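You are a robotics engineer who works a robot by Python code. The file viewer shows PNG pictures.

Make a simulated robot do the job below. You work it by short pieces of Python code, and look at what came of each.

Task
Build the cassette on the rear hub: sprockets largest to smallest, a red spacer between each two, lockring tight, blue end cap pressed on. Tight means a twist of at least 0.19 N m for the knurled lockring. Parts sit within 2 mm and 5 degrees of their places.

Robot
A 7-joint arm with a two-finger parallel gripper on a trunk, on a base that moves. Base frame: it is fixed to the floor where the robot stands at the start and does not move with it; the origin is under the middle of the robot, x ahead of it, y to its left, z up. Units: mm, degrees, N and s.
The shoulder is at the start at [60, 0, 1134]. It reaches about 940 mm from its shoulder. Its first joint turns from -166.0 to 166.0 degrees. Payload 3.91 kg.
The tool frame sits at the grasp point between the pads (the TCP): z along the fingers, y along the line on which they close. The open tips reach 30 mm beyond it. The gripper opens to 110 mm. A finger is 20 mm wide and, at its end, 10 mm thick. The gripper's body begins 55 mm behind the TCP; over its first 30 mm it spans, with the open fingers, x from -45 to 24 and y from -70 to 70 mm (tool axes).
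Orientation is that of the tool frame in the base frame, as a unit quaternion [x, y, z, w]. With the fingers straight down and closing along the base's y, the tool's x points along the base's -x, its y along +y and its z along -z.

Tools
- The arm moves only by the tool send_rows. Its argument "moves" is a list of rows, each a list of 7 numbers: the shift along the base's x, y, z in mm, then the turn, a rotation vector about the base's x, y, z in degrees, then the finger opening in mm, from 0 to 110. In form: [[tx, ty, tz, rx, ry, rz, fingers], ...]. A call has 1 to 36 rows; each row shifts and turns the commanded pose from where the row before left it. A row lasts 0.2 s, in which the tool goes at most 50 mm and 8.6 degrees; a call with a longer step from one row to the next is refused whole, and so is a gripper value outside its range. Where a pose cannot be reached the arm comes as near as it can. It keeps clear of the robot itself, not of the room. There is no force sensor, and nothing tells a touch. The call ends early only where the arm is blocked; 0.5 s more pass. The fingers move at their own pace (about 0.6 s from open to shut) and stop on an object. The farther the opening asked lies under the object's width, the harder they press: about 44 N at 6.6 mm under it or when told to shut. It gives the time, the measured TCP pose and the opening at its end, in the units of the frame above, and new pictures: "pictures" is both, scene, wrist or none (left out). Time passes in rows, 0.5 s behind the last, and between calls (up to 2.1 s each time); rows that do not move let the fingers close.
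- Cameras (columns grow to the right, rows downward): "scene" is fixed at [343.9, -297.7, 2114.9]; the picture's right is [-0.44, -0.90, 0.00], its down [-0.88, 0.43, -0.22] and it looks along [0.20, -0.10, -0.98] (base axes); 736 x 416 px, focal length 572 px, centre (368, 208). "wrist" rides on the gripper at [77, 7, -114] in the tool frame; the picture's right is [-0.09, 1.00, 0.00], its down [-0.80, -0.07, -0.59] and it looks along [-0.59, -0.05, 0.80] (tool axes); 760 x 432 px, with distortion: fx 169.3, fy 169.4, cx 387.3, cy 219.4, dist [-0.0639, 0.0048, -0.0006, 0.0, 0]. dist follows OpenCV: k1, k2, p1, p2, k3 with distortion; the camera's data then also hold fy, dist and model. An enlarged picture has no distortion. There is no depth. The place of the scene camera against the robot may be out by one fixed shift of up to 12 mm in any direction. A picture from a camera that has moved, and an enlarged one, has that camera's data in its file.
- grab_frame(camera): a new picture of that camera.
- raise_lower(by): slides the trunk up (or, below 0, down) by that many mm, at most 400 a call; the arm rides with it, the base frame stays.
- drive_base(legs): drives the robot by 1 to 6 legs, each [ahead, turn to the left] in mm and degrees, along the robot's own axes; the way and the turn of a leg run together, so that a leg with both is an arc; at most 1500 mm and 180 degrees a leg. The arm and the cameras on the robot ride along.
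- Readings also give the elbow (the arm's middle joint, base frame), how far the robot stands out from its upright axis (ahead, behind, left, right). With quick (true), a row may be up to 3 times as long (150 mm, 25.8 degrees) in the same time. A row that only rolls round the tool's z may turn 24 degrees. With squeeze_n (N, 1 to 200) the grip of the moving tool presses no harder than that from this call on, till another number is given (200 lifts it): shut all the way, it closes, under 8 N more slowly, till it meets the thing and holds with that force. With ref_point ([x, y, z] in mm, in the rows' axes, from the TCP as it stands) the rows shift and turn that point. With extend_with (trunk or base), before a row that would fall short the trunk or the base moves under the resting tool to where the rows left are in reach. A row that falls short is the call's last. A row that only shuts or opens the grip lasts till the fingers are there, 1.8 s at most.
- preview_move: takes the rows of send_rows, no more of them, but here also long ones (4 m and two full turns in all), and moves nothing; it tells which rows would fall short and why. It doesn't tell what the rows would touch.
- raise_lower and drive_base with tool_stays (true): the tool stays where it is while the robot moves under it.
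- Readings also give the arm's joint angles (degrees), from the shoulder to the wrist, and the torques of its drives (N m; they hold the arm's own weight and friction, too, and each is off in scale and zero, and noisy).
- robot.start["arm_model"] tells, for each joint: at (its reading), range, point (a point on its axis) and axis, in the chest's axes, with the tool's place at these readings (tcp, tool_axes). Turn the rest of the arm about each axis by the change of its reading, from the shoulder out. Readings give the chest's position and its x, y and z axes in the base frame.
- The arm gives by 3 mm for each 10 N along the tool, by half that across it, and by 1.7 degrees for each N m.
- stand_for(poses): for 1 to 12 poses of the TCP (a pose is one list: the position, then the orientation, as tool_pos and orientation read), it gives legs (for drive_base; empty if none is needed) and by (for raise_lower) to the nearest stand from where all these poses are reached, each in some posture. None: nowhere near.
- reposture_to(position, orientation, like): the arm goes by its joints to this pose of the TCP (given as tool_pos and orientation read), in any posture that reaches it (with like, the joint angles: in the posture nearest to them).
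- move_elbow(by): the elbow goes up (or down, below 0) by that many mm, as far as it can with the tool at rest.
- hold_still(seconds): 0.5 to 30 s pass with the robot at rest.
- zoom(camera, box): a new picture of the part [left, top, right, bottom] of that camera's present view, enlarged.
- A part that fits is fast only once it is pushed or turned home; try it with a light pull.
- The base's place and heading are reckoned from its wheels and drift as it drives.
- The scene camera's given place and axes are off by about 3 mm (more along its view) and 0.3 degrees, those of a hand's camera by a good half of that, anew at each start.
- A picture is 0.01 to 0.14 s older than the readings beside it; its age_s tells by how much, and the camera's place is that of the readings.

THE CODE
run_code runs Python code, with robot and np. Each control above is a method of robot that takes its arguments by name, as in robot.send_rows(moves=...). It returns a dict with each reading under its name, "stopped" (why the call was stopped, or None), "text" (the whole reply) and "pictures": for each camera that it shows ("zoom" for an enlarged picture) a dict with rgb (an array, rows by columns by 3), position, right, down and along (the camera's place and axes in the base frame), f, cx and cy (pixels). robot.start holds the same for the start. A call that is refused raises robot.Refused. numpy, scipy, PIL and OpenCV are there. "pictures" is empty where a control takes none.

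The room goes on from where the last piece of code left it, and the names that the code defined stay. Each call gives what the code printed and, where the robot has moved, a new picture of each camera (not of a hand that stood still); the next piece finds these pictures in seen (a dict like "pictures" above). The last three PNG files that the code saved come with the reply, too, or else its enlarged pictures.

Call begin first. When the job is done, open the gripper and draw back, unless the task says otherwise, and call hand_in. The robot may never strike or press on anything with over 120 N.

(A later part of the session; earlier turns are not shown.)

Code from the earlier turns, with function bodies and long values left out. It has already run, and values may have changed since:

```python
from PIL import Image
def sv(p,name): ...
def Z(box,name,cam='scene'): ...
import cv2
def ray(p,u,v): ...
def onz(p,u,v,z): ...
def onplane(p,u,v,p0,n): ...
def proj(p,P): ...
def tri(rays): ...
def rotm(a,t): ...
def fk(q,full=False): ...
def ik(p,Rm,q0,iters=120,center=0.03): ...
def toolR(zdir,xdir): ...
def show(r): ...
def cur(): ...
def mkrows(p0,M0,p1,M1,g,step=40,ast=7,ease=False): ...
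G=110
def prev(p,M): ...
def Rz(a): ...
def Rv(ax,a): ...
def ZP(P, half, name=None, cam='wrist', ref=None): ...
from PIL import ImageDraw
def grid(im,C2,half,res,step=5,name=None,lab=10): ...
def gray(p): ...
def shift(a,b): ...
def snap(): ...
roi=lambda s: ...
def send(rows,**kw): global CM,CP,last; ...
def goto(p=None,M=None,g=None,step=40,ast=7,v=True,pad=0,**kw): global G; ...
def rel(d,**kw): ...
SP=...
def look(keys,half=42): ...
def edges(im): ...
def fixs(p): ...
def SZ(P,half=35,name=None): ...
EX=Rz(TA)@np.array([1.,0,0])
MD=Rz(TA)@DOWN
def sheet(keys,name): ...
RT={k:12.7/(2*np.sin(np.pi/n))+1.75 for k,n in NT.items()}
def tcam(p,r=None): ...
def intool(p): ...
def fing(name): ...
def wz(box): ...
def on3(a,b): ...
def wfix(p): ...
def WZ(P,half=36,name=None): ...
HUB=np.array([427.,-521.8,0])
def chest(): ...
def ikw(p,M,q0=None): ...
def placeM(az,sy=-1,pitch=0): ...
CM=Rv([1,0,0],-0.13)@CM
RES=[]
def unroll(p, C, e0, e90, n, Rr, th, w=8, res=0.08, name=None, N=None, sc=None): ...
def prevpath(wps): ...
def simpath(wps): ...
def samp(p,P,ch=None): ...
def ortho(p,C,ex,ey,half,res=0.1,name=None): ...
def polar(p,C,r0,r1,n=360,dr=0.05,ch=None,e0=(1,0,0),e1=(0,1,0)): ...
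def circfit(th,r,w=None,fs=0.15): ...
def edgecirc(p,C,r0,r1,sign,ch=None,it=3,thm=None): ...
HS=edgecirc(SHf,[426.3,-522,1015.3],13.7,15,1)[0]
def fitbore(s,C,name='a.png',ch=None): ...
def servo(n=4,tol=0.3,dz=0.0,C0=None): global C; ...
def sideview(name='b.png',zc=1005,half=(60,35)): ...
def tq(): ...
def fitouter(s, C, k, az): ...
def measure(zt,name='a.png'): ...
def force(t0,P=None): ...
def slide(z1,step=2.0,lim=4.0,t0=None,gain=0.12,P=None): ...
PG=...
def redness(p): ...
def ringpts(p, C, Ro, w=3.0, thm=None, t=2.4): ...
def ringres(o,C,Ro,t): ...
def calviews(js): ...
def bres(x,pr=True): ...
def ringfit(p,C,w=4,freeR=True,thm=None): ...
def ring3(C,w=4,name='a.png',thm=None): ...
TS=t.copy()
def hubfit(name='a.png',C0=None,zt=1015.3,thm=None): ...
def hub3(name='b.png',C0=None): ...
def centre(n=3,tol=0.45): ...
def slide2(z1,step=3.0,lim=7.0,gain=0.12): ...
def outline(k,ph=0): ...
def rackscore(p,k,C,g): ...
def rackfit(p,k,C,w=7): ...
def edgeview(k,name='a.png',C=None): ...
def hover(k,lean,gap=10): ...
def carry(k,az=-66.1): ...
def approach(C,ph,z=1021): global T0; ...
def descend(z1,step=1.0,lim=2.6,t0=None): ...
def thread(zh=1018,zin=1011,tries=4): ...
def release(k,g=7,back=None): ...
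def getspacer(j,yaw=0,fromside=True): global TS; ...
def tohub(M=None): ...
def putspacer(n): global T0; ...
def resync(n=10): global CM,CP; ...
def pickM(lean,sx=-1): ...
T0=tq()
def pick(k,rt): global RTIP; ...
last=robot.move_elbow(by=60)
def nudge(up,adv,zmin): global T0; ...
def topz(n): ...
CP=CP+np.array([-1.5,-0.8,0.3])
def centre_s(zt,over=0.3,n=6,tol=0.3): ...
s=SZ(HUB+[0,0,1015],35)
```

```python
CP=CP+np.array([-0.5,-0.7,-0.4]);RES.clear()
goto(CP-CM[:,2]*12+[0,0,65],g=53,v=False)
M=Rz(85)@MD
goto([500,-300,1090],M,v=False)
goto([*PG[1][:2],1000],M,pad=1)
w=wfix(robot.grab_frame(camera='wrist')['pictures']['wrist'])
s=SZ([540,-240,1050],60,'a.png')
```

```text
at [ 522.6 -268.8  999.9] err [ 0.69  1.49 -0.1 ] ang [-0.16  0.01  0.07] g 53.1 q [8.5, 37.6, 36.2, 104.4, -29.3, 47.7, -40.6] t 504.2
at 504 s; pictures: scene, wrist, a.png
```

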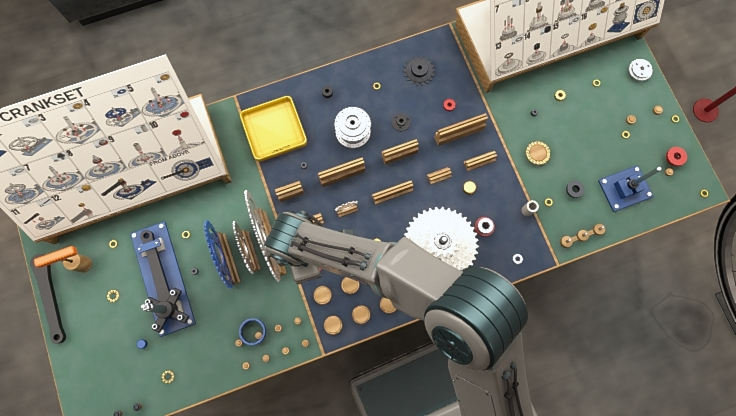

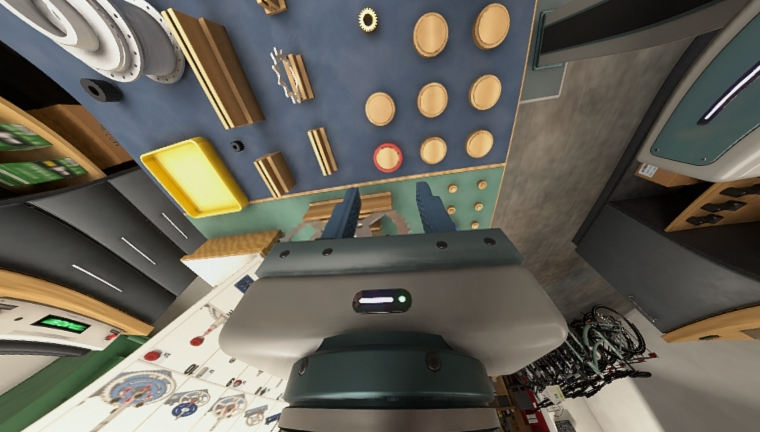

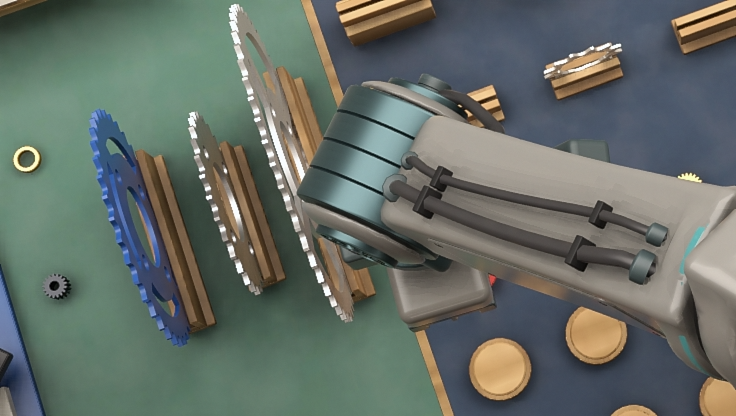

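```python
for n,(u,v,z) in dict(wr1=(300,195,1205),wr2=(320,240,1205),wr3=(347,90,1205),box=(345,262,1070),top=(282,195,1050),near=(347,320,950),far=(236,6,950),rack1=(375,293,850),rack2=(302,80,850)).items():print(n,onz(s,u,v,z))
print(onz(w,392,193,850),onz(w,310,204,850))
```

```text
wr1 [ 528.04 -224.3  1205.  ]
wr2 [ 504.75 -224.16 1205.  ]
wr3 [ 564.05 -264.18 1205.  ]
box [ 514.93 -218.59 1070.  ]
top [ 566.93 -200.91 1050.  ]
near [ 505.08 -195.29  950.  ]
far [ 708.25 -211.96  950.  ]
rack1 [ 528.42 -208.5   850.  ]
rack2 [ 676.34 -222.58  850.  ]
[ 530.96 -209.26  850.  ] [ 682.47 -227.5   850.  ]
at 504 s; pictures: none, as the robot has not moved
```

```python
def getspacer2(j):
    global TS
    goto([*PG[j][:2],905],step=15,pad=2)
    P,t=ring3(PG[j])
    goto([P[0],P[1],P[2]+27],step=8,pad=2,v=False);P,t=ring3(P)
    for i in range(3):
        if abs(t[0])<1.2 and abs(t[1])<0.8 and abs(t[2]-26.3)<0.5:break
        rel(CM@(t-[0,0,26.3])*0.8,v=False,pad=1);P,t=ring3(P)
    goto(g=46,v=False);goto(g=0,pad=2,squeeze_n=20)
    assert 40.5<last['grip_width']<43.5
    rel([0,0,25],step=8,pad=1,v=False);P,TS=ring3(CP+CM@t)
getspacer2(1)
goto([CP[0],CP[1],1000],v=False);goto([500,-320,1060],v=False)
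P=tohub() if False else None
goto([470,-380,1080],v=False);goto([427,-521.5,1080],MD,pad=1,v=False)
Ch=hub3('b.png')
goto([Ch[0]-(CM@TS)[0],Ch[1]-(CM@TS)[1],1015.3+3+2.4+TS[2]],step=10,pad=2)
P=centre()
```

```text
at [ 521.9 -269.6  904.3] err [-0.01  0.69 -0.7 ] ang [-0.16  0.01  0.07] g 53.1 q [4.2, 47.1, 29.8, 105.5, -37.0, 37.5, -34.9] t 506.1
ring [ 521.92 -269.86  860.3 ] R 21.51 (z by size 860.4) n 176 res 0.024
 in tool [-0.39  0.07 44.64] world [ 521.91 -269.89  860.36]
ring [ 521.63 -270.02  860.36] R 21.35 (z by size 859.4) n 172 res 0.039
 in tool [-0.35  0.21 27.98] world [ 521.77 -269.51  859.38]
ring [ 521.35 -269.33  859.38] R 21.51 (z by size 859.4) n 174 res 0.040
 in tool [-0.13  0.49 26.57] world [ 521.34 -269.37  859.44]
at [ 522.2 -269.9  885.9] err [ 0.4  -0.31 -0.12] ang [-0.16  0.01  0.07] g 42.1 q [3.0, 49.0, 28.3, 105.2, -38.1, 35.7, -33.9] t 509.4
ring [ 521.98 -269.67  884.44] R 21.47 (z by size 884.2) n 170 res 0.039
 in tool [-0.07 -0.2  26.8 ] world [ 522.01 -269.55  884.22]
hub coarse [ 426.  -520.8] in [ 426.16 -520.64] 14.24 0.016 out [ 426.13 -520.63] 15.47 0.037
 hub rel. held part [ -0.67   1.03 -38.45]
at [ 427.2 -518.3 1047.2] err [ 0.87  2.17 -0.3 ] ang [-0.11  0.12  0.37] g 42.1 q [34.1, 17.8, 23.5, 121.4, -10.6, 42.8, -2.0] t 517.9
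hub coarse [ 426.8 -522. ] in [ 427.1  -522.26] 14.21 0.056 out [ 426.93 -522.19] 15.38 0.125
 hub rel. held part [ 1.12 -1.67 -6.16]
hub coarse [ 427.  -521.8] in [ 427.38 -521.9 ] 14.19 0.011 out [ 427.34 -521.89] 15.41 0.055
 hub rel. held part [ 0.61 -0.06 -6.28]
hub coarse [ 427.6 -522. ] in [ 427.96 -522.07] 14.2 0.014 out [ 427.87 -522.04] 15.41 0.064
 hub rel. held part [ 0.73 -0.18 -6.27]
at 519 s; pictures: scene, wrist, a.png, b.png
```

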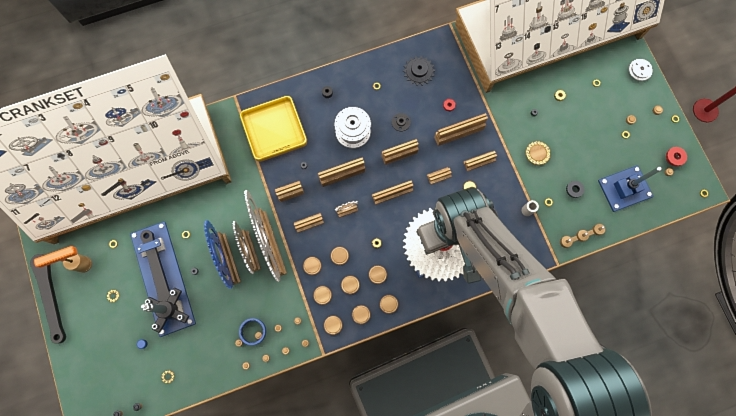

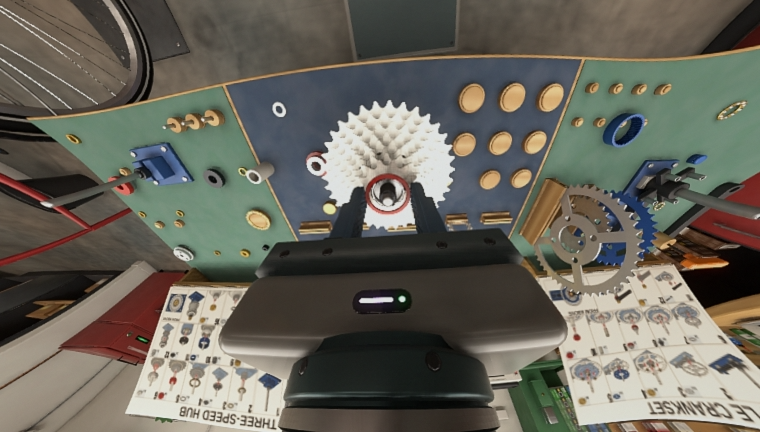

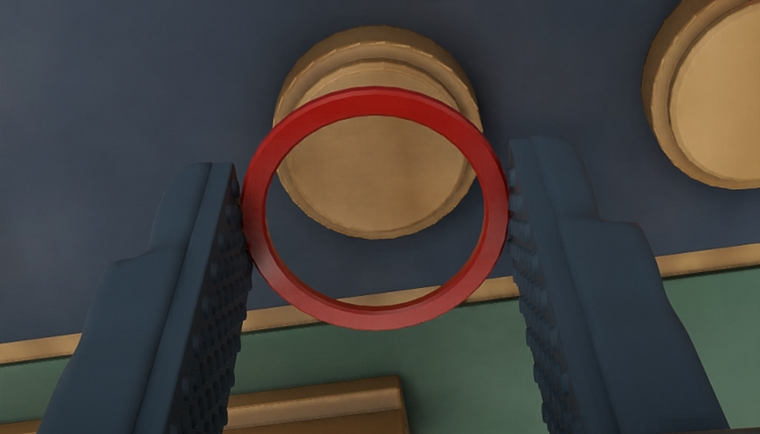

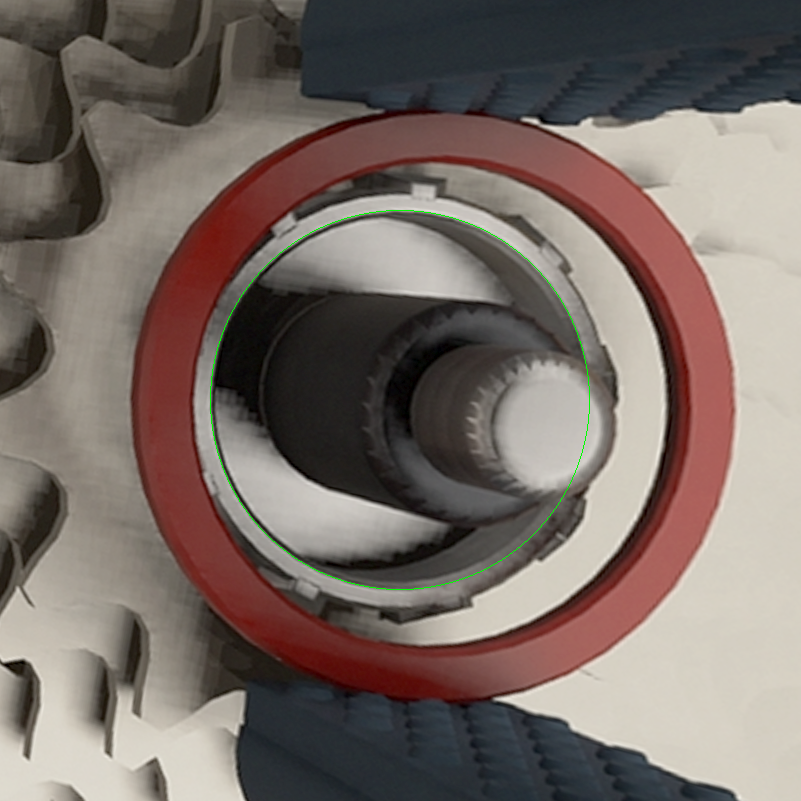

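```python
def topz(n):return 981.2+4.23*(n-1)
putspacer(8)
if G==50:
    k='B2';SP[k]=SP[k]+3*EX;d,e,D=hover(k,20)
```

```text
z 1045.5 [-0.48 -0.4  -0.2 ] F [-0.17  0.2   0.  ]
z 1043.5 [-0.16 -0.33 -0.7 ] F [-0.38  0.57  0.57]
z 1041.5 [ 0.08 -0.09 -0.7 ] F [-0.4  -0.19  0.09]
z 1041.1 [ 0.13 -0.07 -0.31] F [-0.71  0.42  2.8 ]
True
at [ 428.3 -521.5 1040.6] err [ 0.23  0.33 -0.51] ang [-0.11  0.12  0.37] g 50.1 q [33.8, 18.9, 23.1, 121.2, -11.1, 41.9, -1.7] t 522.2
at [ 427.1 -521.6 1086.6] err [-0.97  0.23  1.6 ] ang [-0.11  0.12  0.37] g 50.1 q [35.1, 14.1, 24.1, 118.8, -7.8, 48.7, -4.6] t 523.4
at [ 603.6 -374.5  946.7] err [ 0.75 -1.39  0.72] ang [-0.23 -0.16  0.25] g 30.1 q [6.6, 52.0, 30.2, 87.3, -49.4, 63.0, -42.5] t 528.6
view dir [ 0.    0.05 -1.  ] right [0.09 0.99 0.05] D 196.5
at 529 s; pictures: scene, wrist, b.png, c.png, a.png
```

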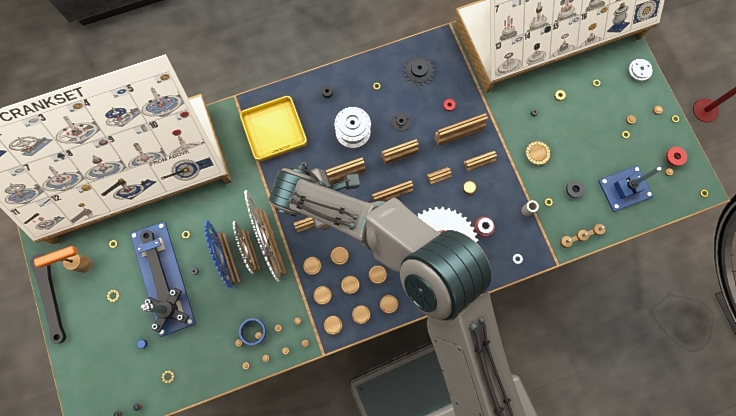

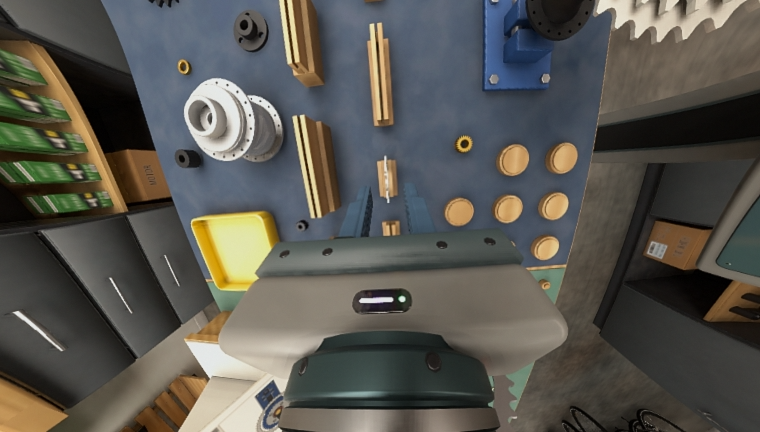

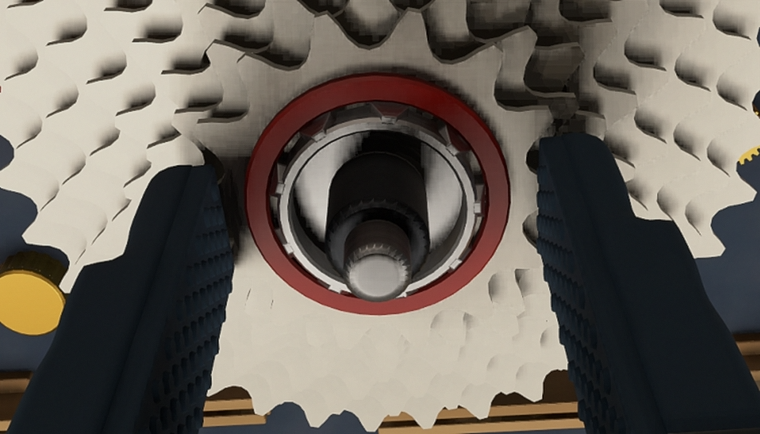

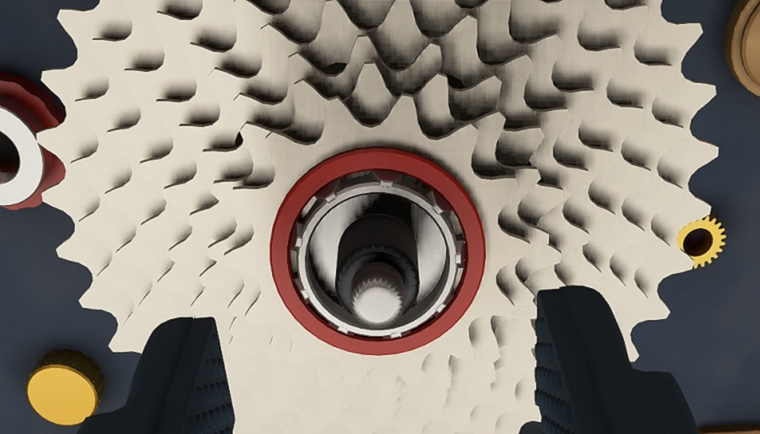

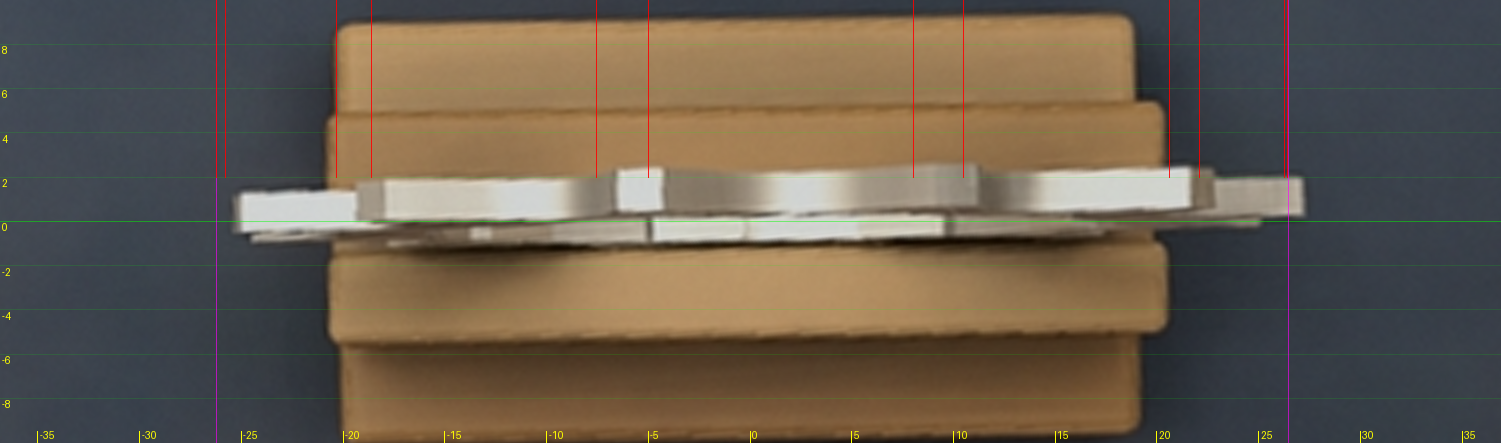

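```python
SP[k]=SP[k]+1.4*EX+0.85*e-1.5*d
M=pickM(0);goto(SP[k]-M[:,2]*(RT[k]+30+6),M,step=10,pad=2)
d,e,D=edgeview(k)
MP=placeM(-86.1,-1)
prevpath([([CP[0],CP[1],1090],M),([560,-420,1160],M),(HUB+[0,0,1130]-MP[:,2]*50,MP),(HUB+[0,0,1020]-MP[:,2]*50,MP)])
simpath([([560,-420,1160],M),(HUB+[0,0,1130]-MP[:,2]*50,MP),(HUB+[0,0,1020]-MP[:,2]*50,MP)])
```

```text
at [ 602.2 -395.5  946.3] err [ 0.21 -0.48 -1.22] ang [-0.1  -0.4   0.31] g 30.1 q [22.4, 51.7, 39.6, 91.6, -39.9, 51.1, -55.2] t 529.7
view dir [ 0.04  0.4  -0.92] right [0.08 0.91 0.4 ] D 192.8
every row is in reach
[ 24.  48.  42.  92. -37.  54. -57.] 0.0 0.0
[ 26.  44.  44.  93. -35.  57. -59.] 0.0 0.0
[ 28.  41.  46.  93. -32.  60. -60.] 0.0 0.0
[ 30.  37.  47.  92. -30.  64. -62.] 0.0 0.0
[ 32.  34.  49.  91. -27.  67. -65.] 0.0 0.0
[ 34.  31.  50.  90. -25.  71. -67.] 0.0 0.0
[ 31.  21.  45. 103. -34.  58. -48.] 0.0 0.0
[ 22.  14.  37. 114. -50.  53. -21.] 0.0 0.0
[ 13.  14.  33. 122. -69.  60.   9.] 0.0 0.0
[  5.  18.  29. 126. -79.  75.  33.] 0.0 0.0
[ -3.  25.  23. 128. -81.  90.  53.] 0.0 0.0
[-12.  32.  13. 127. -78. 102.  70.] 0.0 0.0
[-17.  34.   7. 127. -76.  99.  72.] 0.0 0.0
[-21.  37.   2. 126. -75.  96.  74.] 0.0 0.0
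[-25.  39.  -2. 126. -74.  93.  75.] 0.0 0.0
[-28.  42.  -6. 125. -73.  90.  77.] 0.0 0.0
[-31.  45.  -9. 125. -72.  87.  78.] 0.0 0.0
[-33.  49. -12. 124. -70.  84.  79.] 0.0 0.0
at 530 s; pictures: scene, wrist, a.png
```

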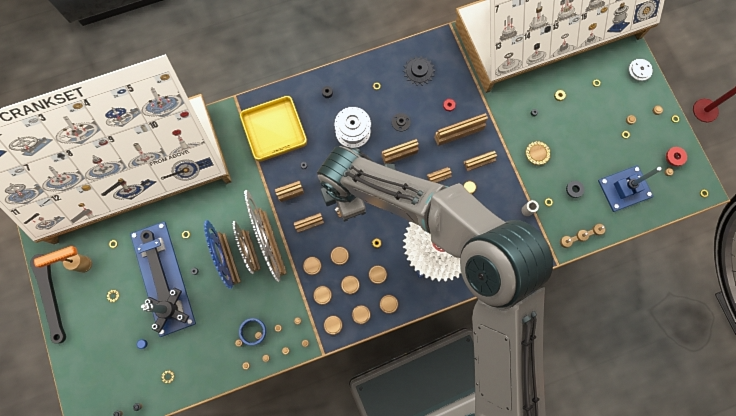

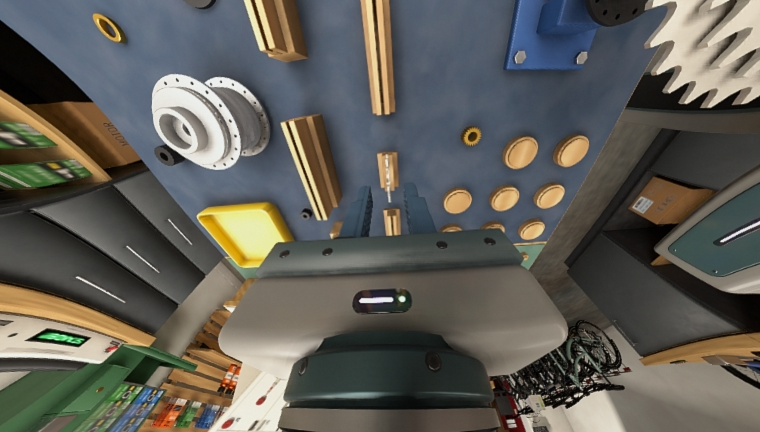

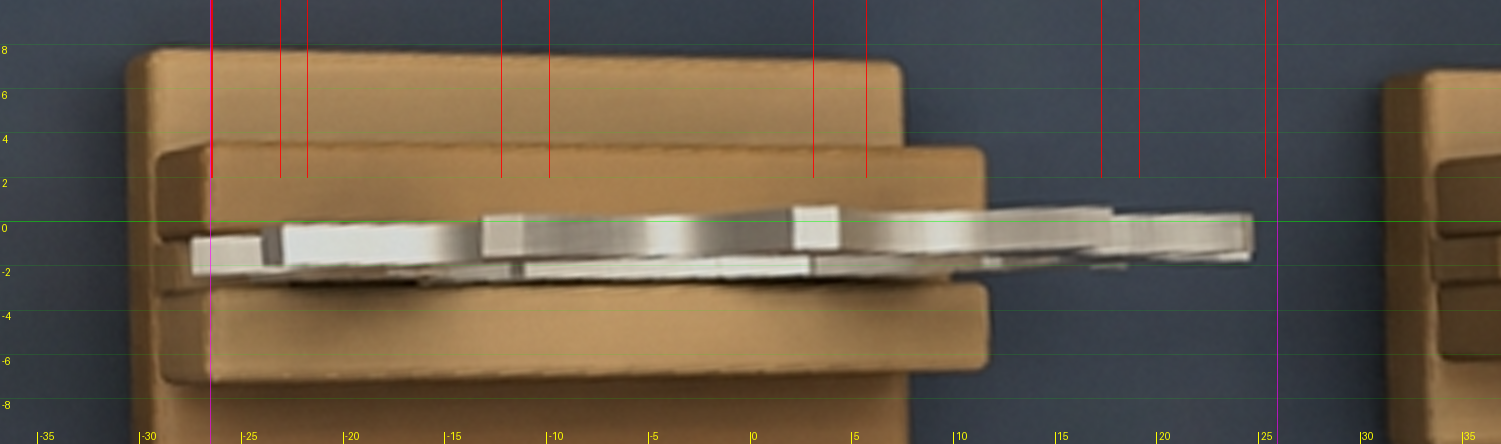

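```python
SP[k]=SP[k]-0.4*EX-1.05*e-0.7*d
pick(k,19.8)
goto([570,-420,1140],v=False)
last=robot.move_elbow(by=50);print(last['elbow'],last['joint angles'],cur()[0]-CP)
C,ph=carry(k,-86.1)
sideview(zc=1025);
```

```text
at [ 601.4 -397.4  935. ] err [-0.07 -1.18 -0.26] ang [-0.1  -0.4   0.22] g 30.1 q [22.1, 52.7, 38.7, 91.6, -40.6, 50.0, -54.9] t 530.5
at [ 601.7 -397.2  934.6] err [ 0.23 -0.98 -0.66] ang [ 0.07 -0.25  0.22] g 0.8 q [22.0, 52.9, 38.8, 91.4, -40.4, 50.3, -55.1] t 532.1
at [ 601.9 -396.7 1074.4] err [ 0.43 -0.48 -1.68] ang [ 0.06 -0.41  0.22] g 0.8 q [26.0, 42.1, 46.3, 86.7, -32.3, 64.9, -60.7] t 535.2
[238.9, -423.3, 1456.2] [4.4, 26.3, 7.5, 89.0, -3.6, 64.7, -83.5] [ 1.6  0.1 -1.3]
at [ 424.  -472.8 1049.4] err [ 0.39 -0.68 -0.6 ] ang [-0.33  0.15  0.15] g 0.8 q [-33.9, 44.3, -12.9, 125.1, -71.1, 85.3, 76.3] t 544.8
bore [ 422.64 -514.74 1050.5 ] d [-3.49  7.27] groove phase 18.16 r 17.43 17.44 duty -0.41 res 0.027 n 223
at 545 s; pictures: scene, wrist, c.png, a.png, b.png
```

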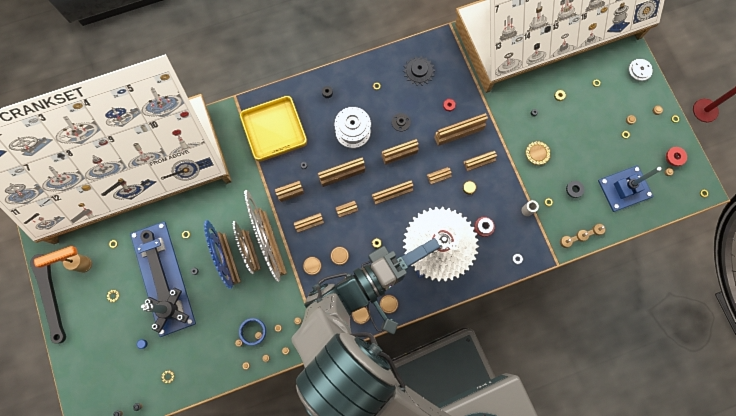

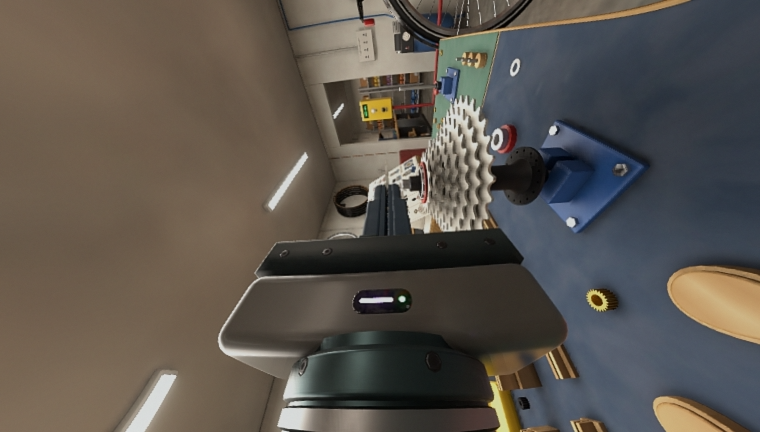

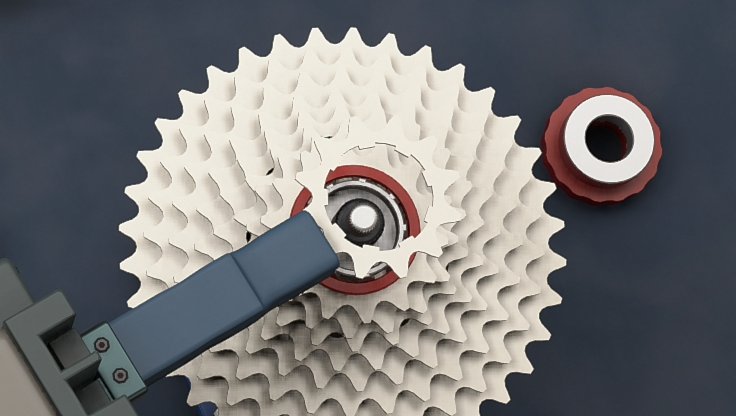

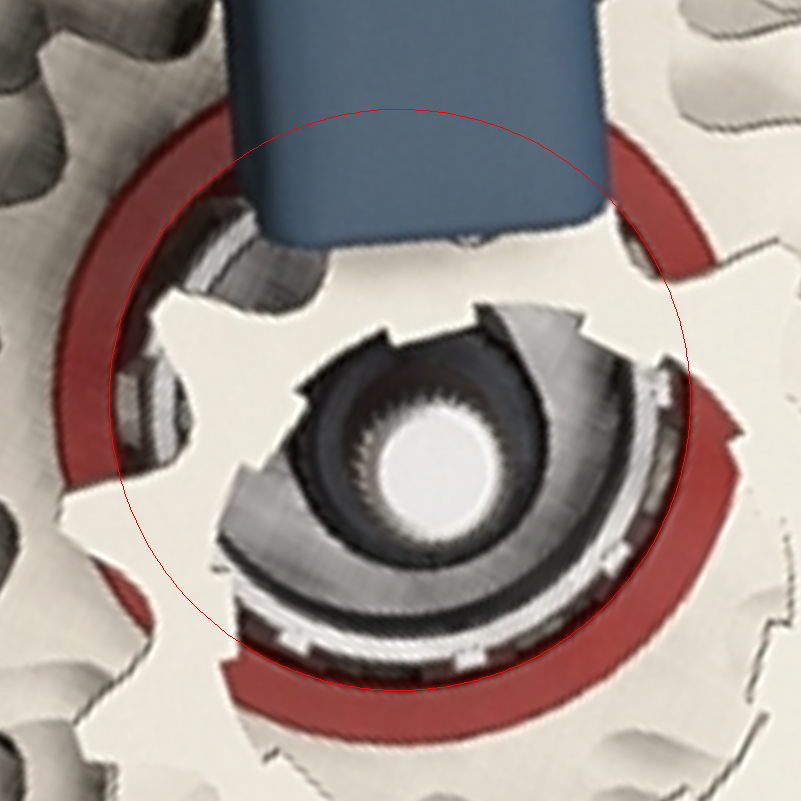

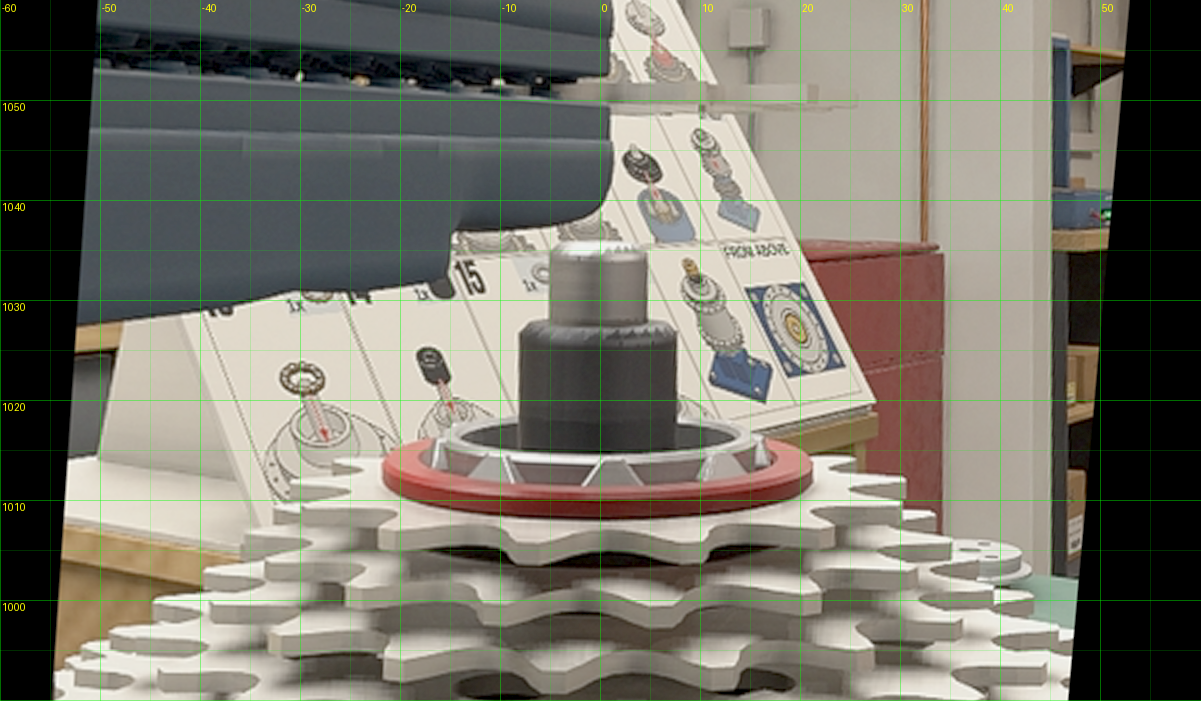

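```python
def fitsmall(zt,C0,ph0=None,w=4,name='a.png',s=None,fing=True):
    s=SZ(HUB+[0,0,zt],35) if s is None else s;g=cv2.GaussianBlur(gray(s),(0,0),0.5)
    ph0=np.degrees(np.arctan2(CM[1,0],CM[0,0])) if ph0 is None else ph0
    C=np.r_[C0[:2],zt];ph=ph0
    def model(ph):
        P,n=outline('B2',np.radians(ph));N=12*24;P[:N]*=0.99
        if fing:
            m=~((P@CM[:2,2]<-15.5)&(np.abs(P@CM[:2,0])<13));P=P[m];n=n[m]
        return np.c_[P,0*P[:,0]],np.c_[n,0*P[:,0]]
    for ww,st,aw,as_ in ((w,0.3,4,1.5),(0.4,0.08,1.2,0.3)):
        D=np.array([[a,b,0] for a in np.arange(-ww,ww+.001,st) for b in np.arange(-ww,ww+.001,st)]);best=(-1e9,)
        for da in np.arange(-aw,aw+.01,as_):
            P,n=model(ph+da);Q=(C+D)[:,None,:]+P[None]
            sc=np.clip(samp(s,Q-0.3*n,g)-samp(s,Q+0.2*n,g),-60,60).mean(1)
            if sc.max()>best[0]:best=(sc.max(),sc.argmax(),da)
        C=C+D[best[1]];ph+=best[2]
    I=Image.fromarray(ortho(s,C,[1,0,0],[0,1,0],32,0.08));d=ImageDraw.Draw(I)
    for p in model(ph)[0]:u,v=400+p[0]/0.08,400-p[1]/0.08;d.ellipse([u-1,v-1,u+1,v+1],fill=(0,200,0))
    if name:I.save(name)
    gp=(ph+20+20)%40-20
    print('small',C,'d',C[:2]-HS[:2],'groove %.1f score %.1f'%(gp,best[0]));return C,gp
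C,ph=fitsmall(1050,HS)
```

```text
small [ 428.71 -526.41 1050.  ] d [ 2.58 -4.4 ] groove 4.7 score 28.1
at 545 s; pictures: a.png
```

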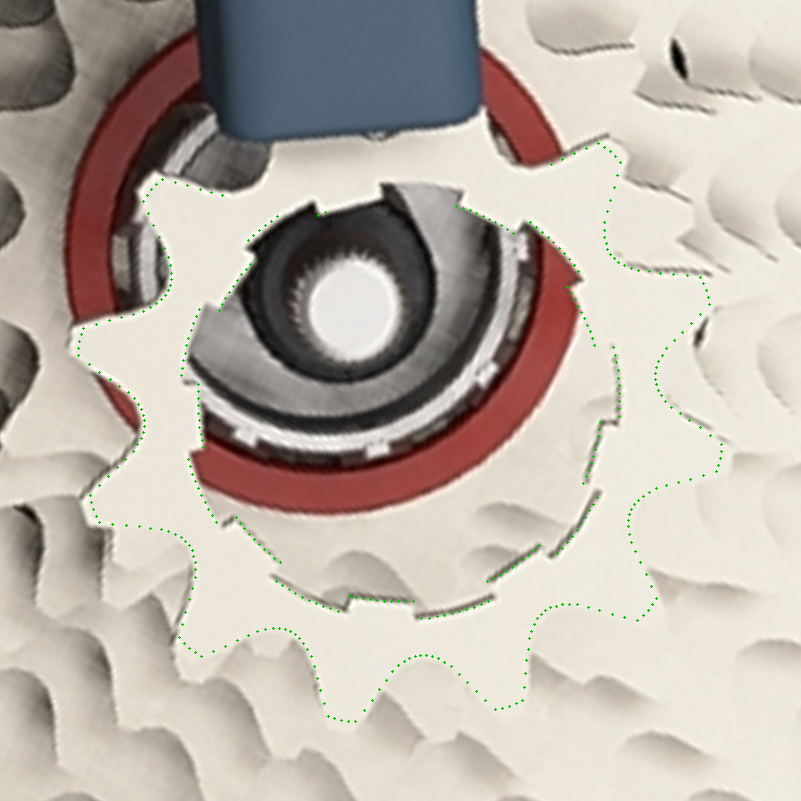

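```python
rel([-2.58,4.4,-20],step=10,pad=2);T0=tq()
C,ph=fitsmall(1029.8,HS,w=2.5)
rel(np.r_[(HS[:2]+0.7*CM[:2,2]-C[:2])*0.8,-3],v=False,pad=1)
print(descend(1024.2,1.0,t0=T0))
def centre_t(zt,over=0.7,n=6,tol=0.35):
    for i in range(n):
        C,ph=fitsmall(zt,HS,w=2.1);d=HS[:2]+over*CM[:2,2]-C[:2]
        if np.linalg.norm(d)<tol:break
        rel(np.r_[d*0.6,0],v=False,pad=1)
centre_t(1024.2);sideview(zc=1020);
```

```text
at [ 420.8 -468.8 1029.6] err [-0.23 -1.08 -0.4 ] ang [-0.33  0.15  0.15] g 0.8 q [-34.2, 47.4, -12.2, 124.4, -70.1, 84.7, 78.5] t 545.8
small [ 426.55 -521.73 1029.8 ] d [0.42 0.28] groove 4.7 score 30.0
z 1026.0 [ 1.07  0.4  -0.9 ] F [-0.01  0.06 -0.15]
z 1025.0 [1.07 0.3  0.2 ] F [-0.14  0.64 -0.33]
z 1024.2 [ 0.07 -1.5   0.2 ] F [-0.06 -0.17 -0.32]
True
small [ 426.13 -522.31 1024.2 ] d [ 0.  -0.3] groove 4.7 score 32.0
small [ 426.21 -522.23 1024.2 ] d [ 0.08 -0.22] groove 4.7 score 31.7
small [ 425.97 -522.53 1024.2 ] d [-0.16 -0.52] groove 4.7 score 32.0
at 549 s; pictures: scene, wrist, a.png, b.png
```

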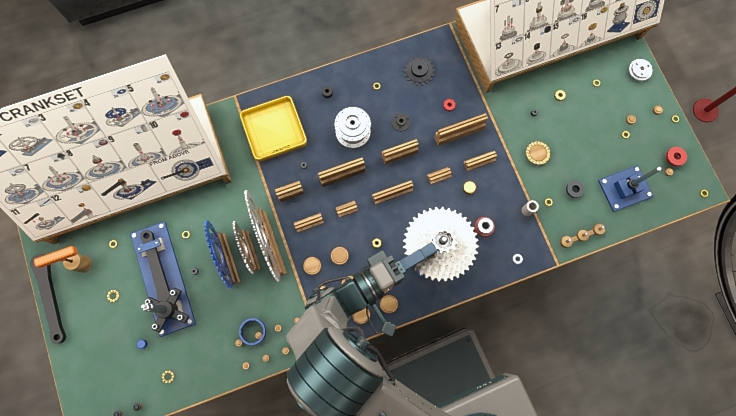

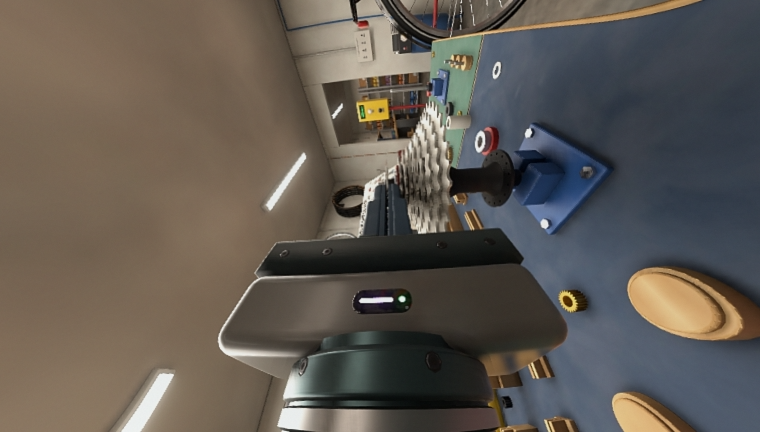

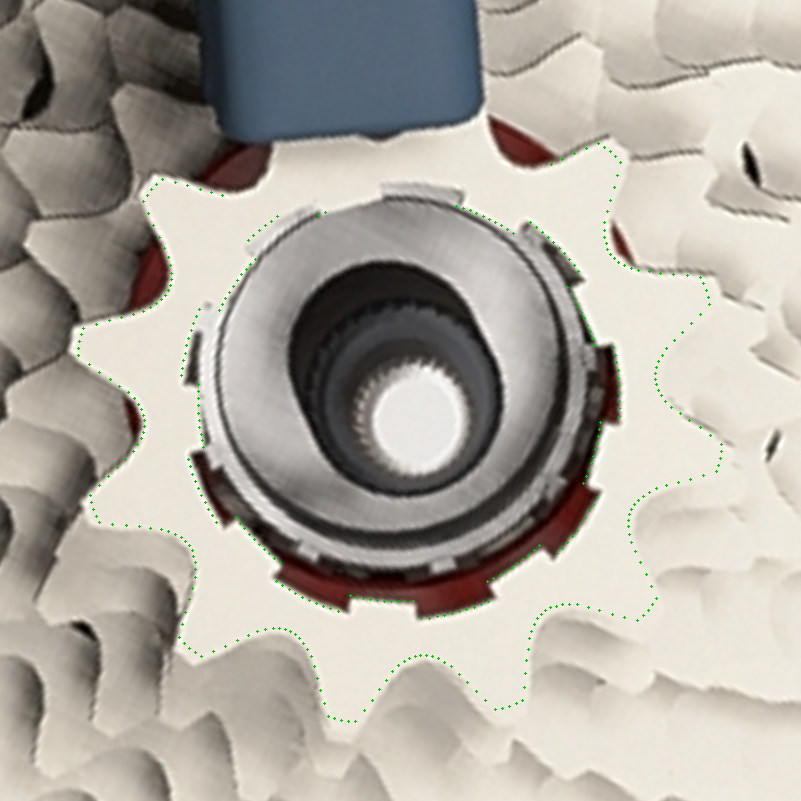

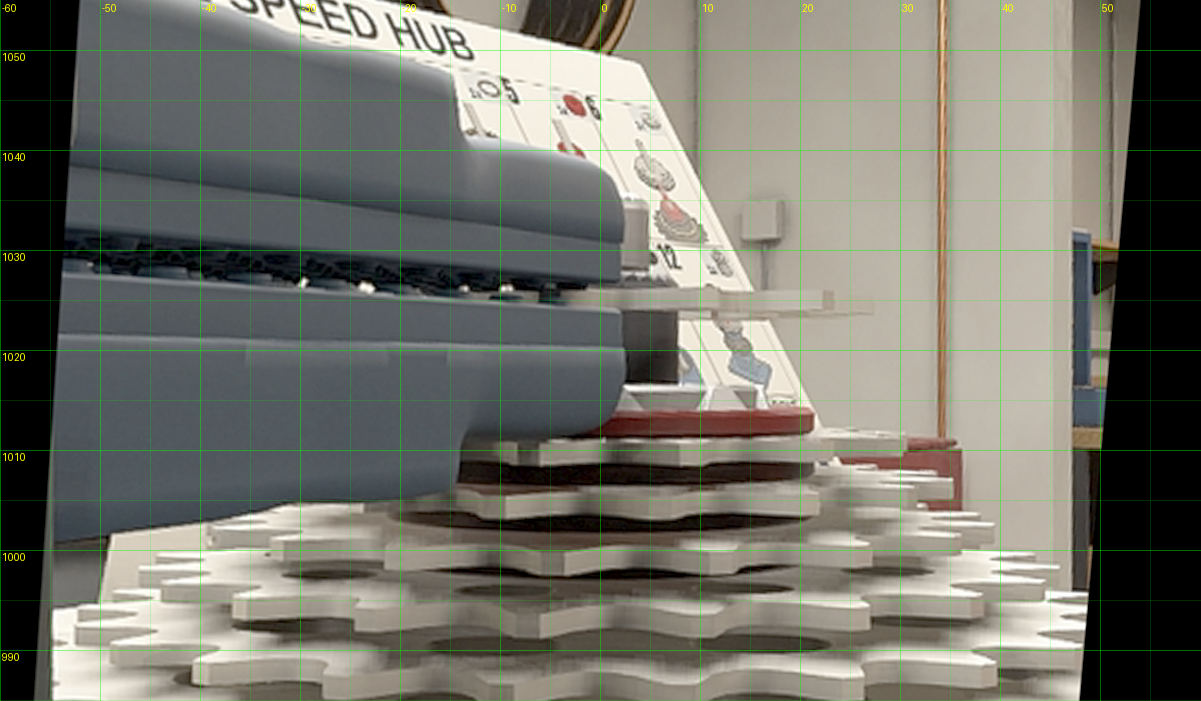

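```python
goto(g=4.5,pad=2);print(force(T0));sideview('a.png',zc=1020)
s=SZ(HUB+[0,0,1015],35);ortho(s,[HS[0],HS[1],1015.3],[1,0,0],[0,1,0],32,0.08,'c.png');
```

```text
at [ 421.5 -470.3 1024.1] err [ 0.76 -1.28 -0.1 ] ang [-0.33  0.15  0.15] g 3.6 q [-34.1, 48.2, -12.2, 124.2, -70.1, 84.4, 79.1] t 549.5
[0.06 0.95 0.35]
at 550 s; pictures: scene, wrist, a.png, c.png
```

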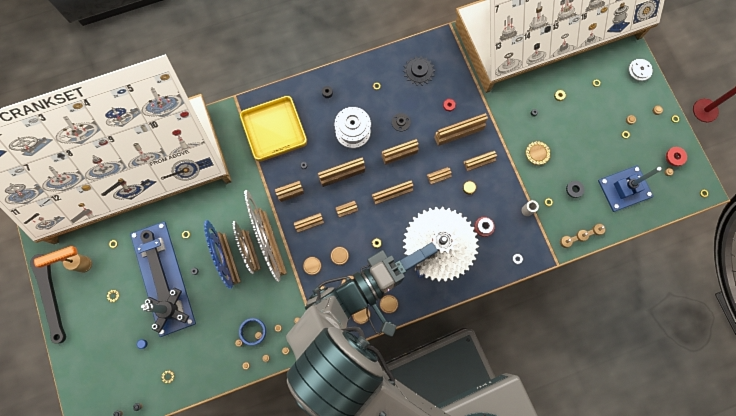

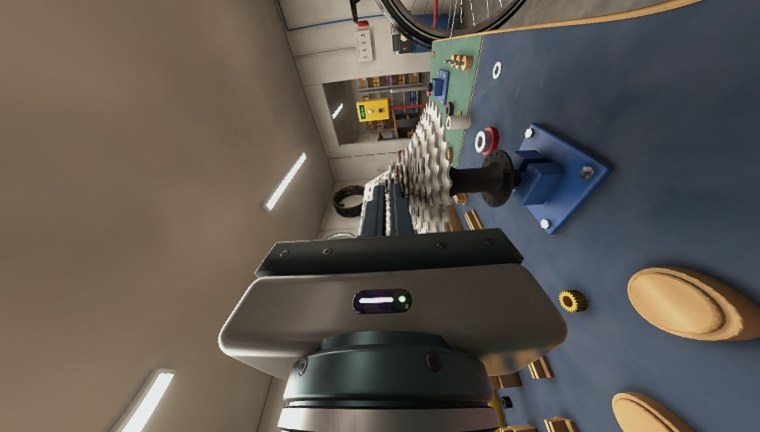

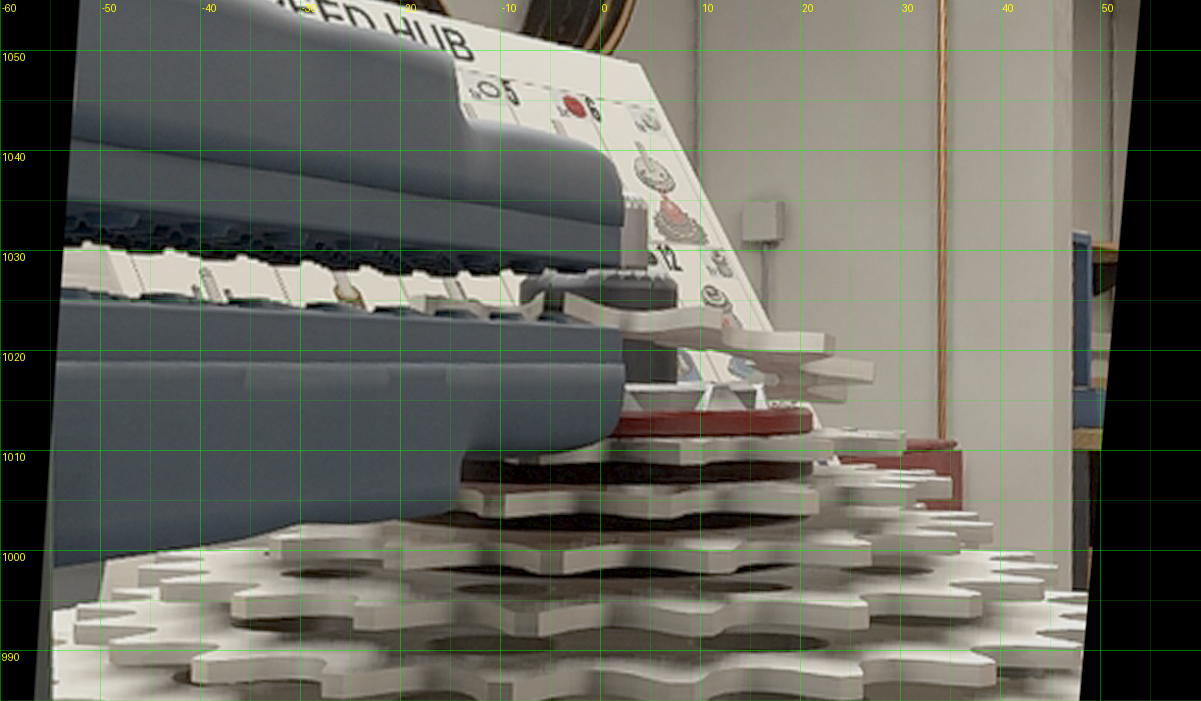

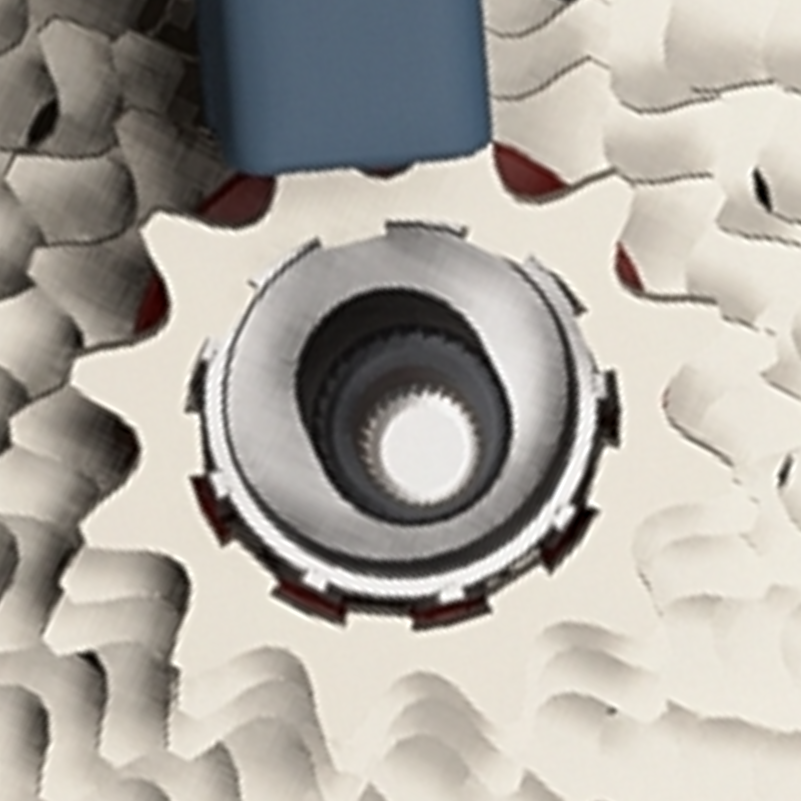

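```python
goto(CP-CM[:,2]*10,step=1,pad=2);print(force(T0));sideview('a.png',zc=1020)
s=SZ(HUB+[0,0,1015],35);ortho(s,[HS[0],HS[1],1015.3],[1,0,0],[0,1,0],32,0.08,'c.png');
```

```text
at [ 422.3 -459.4 1024.3] err [ 2.24 -0.35  0.1 ] ang [-0.33  0.15  0.15] g 3.6 q [-34.8, 48.2, -11.6, 123.5, -69.0, 85.3, 78.5] t 552.0
[-0.06  0.9  -0.08]
at 552 s; pictures: scene, wrist, a.png, c.png
```

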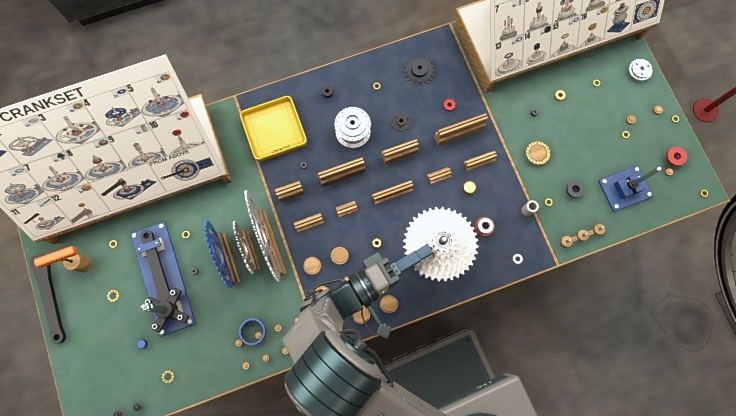

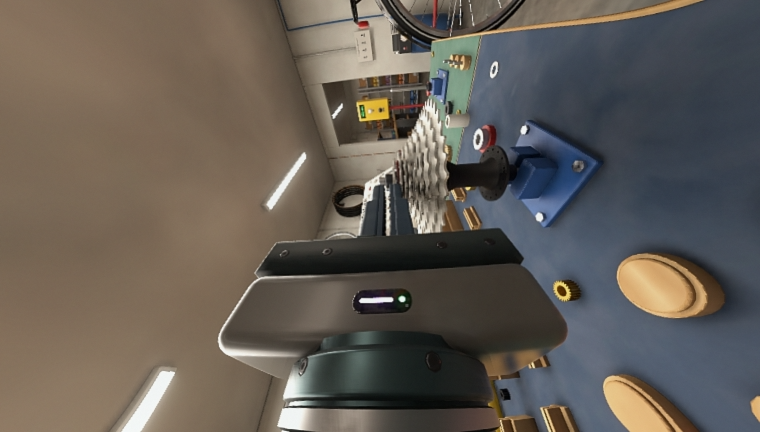

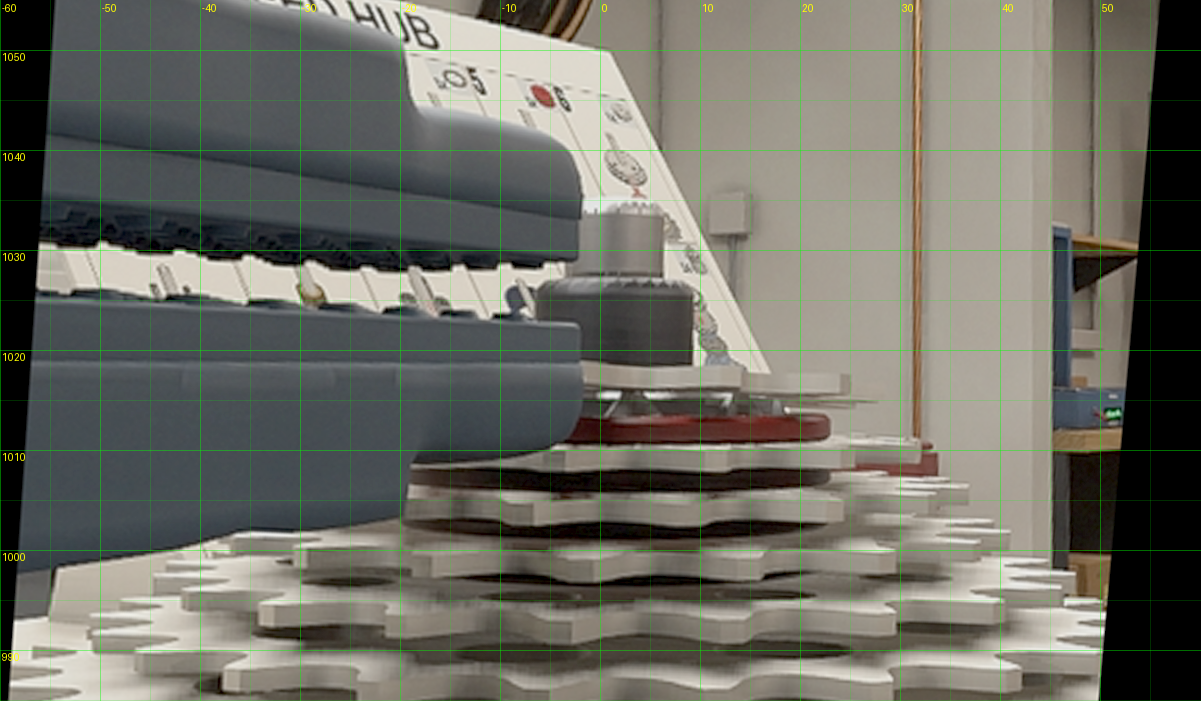

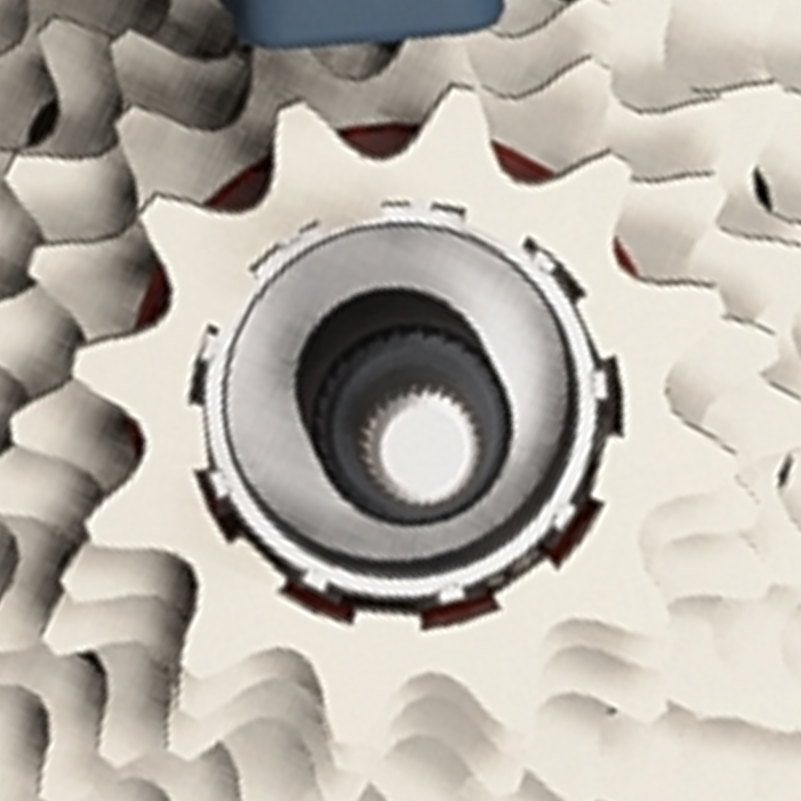

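```python
CP=CP+np.array([1.0,-0.7,-0.5]);RES.clear()
goto(CP-CM[:,2]*12+[0,0,70],g=66,v=False)
M=Rz(40)@MD
goto([430,-500,1100],M,v=False)
goto([427.3,-521.5,1070],M,pad=2)
TS=np.array([0,0,30.]);P=hub3('a.png');print(P)
w=WZ(HUB+[0,0,1015],36,'b.png')
```

```text
at [ 427.6 -523.1 1069.1] err [ 0.3 -1.6 -0.9] ang [-0.25  0.04  0.1 ] g 65.9 q [9.3, 14.6, -5.2, 120.0, 1.5, 45.3, -53.3] t 557.2
hub coarse [ 427.4 -521. ] in [ 427.45 -520.86] 14.31 0.013 out [ 427.49 -520.88] 15.53 0.061
 hub rel. held part [ -0.     0.55 -24.32]
[ 427.3  -520.95 1015.68]
at 557 s; pictures: scene, wrist, a.png, b.png
```

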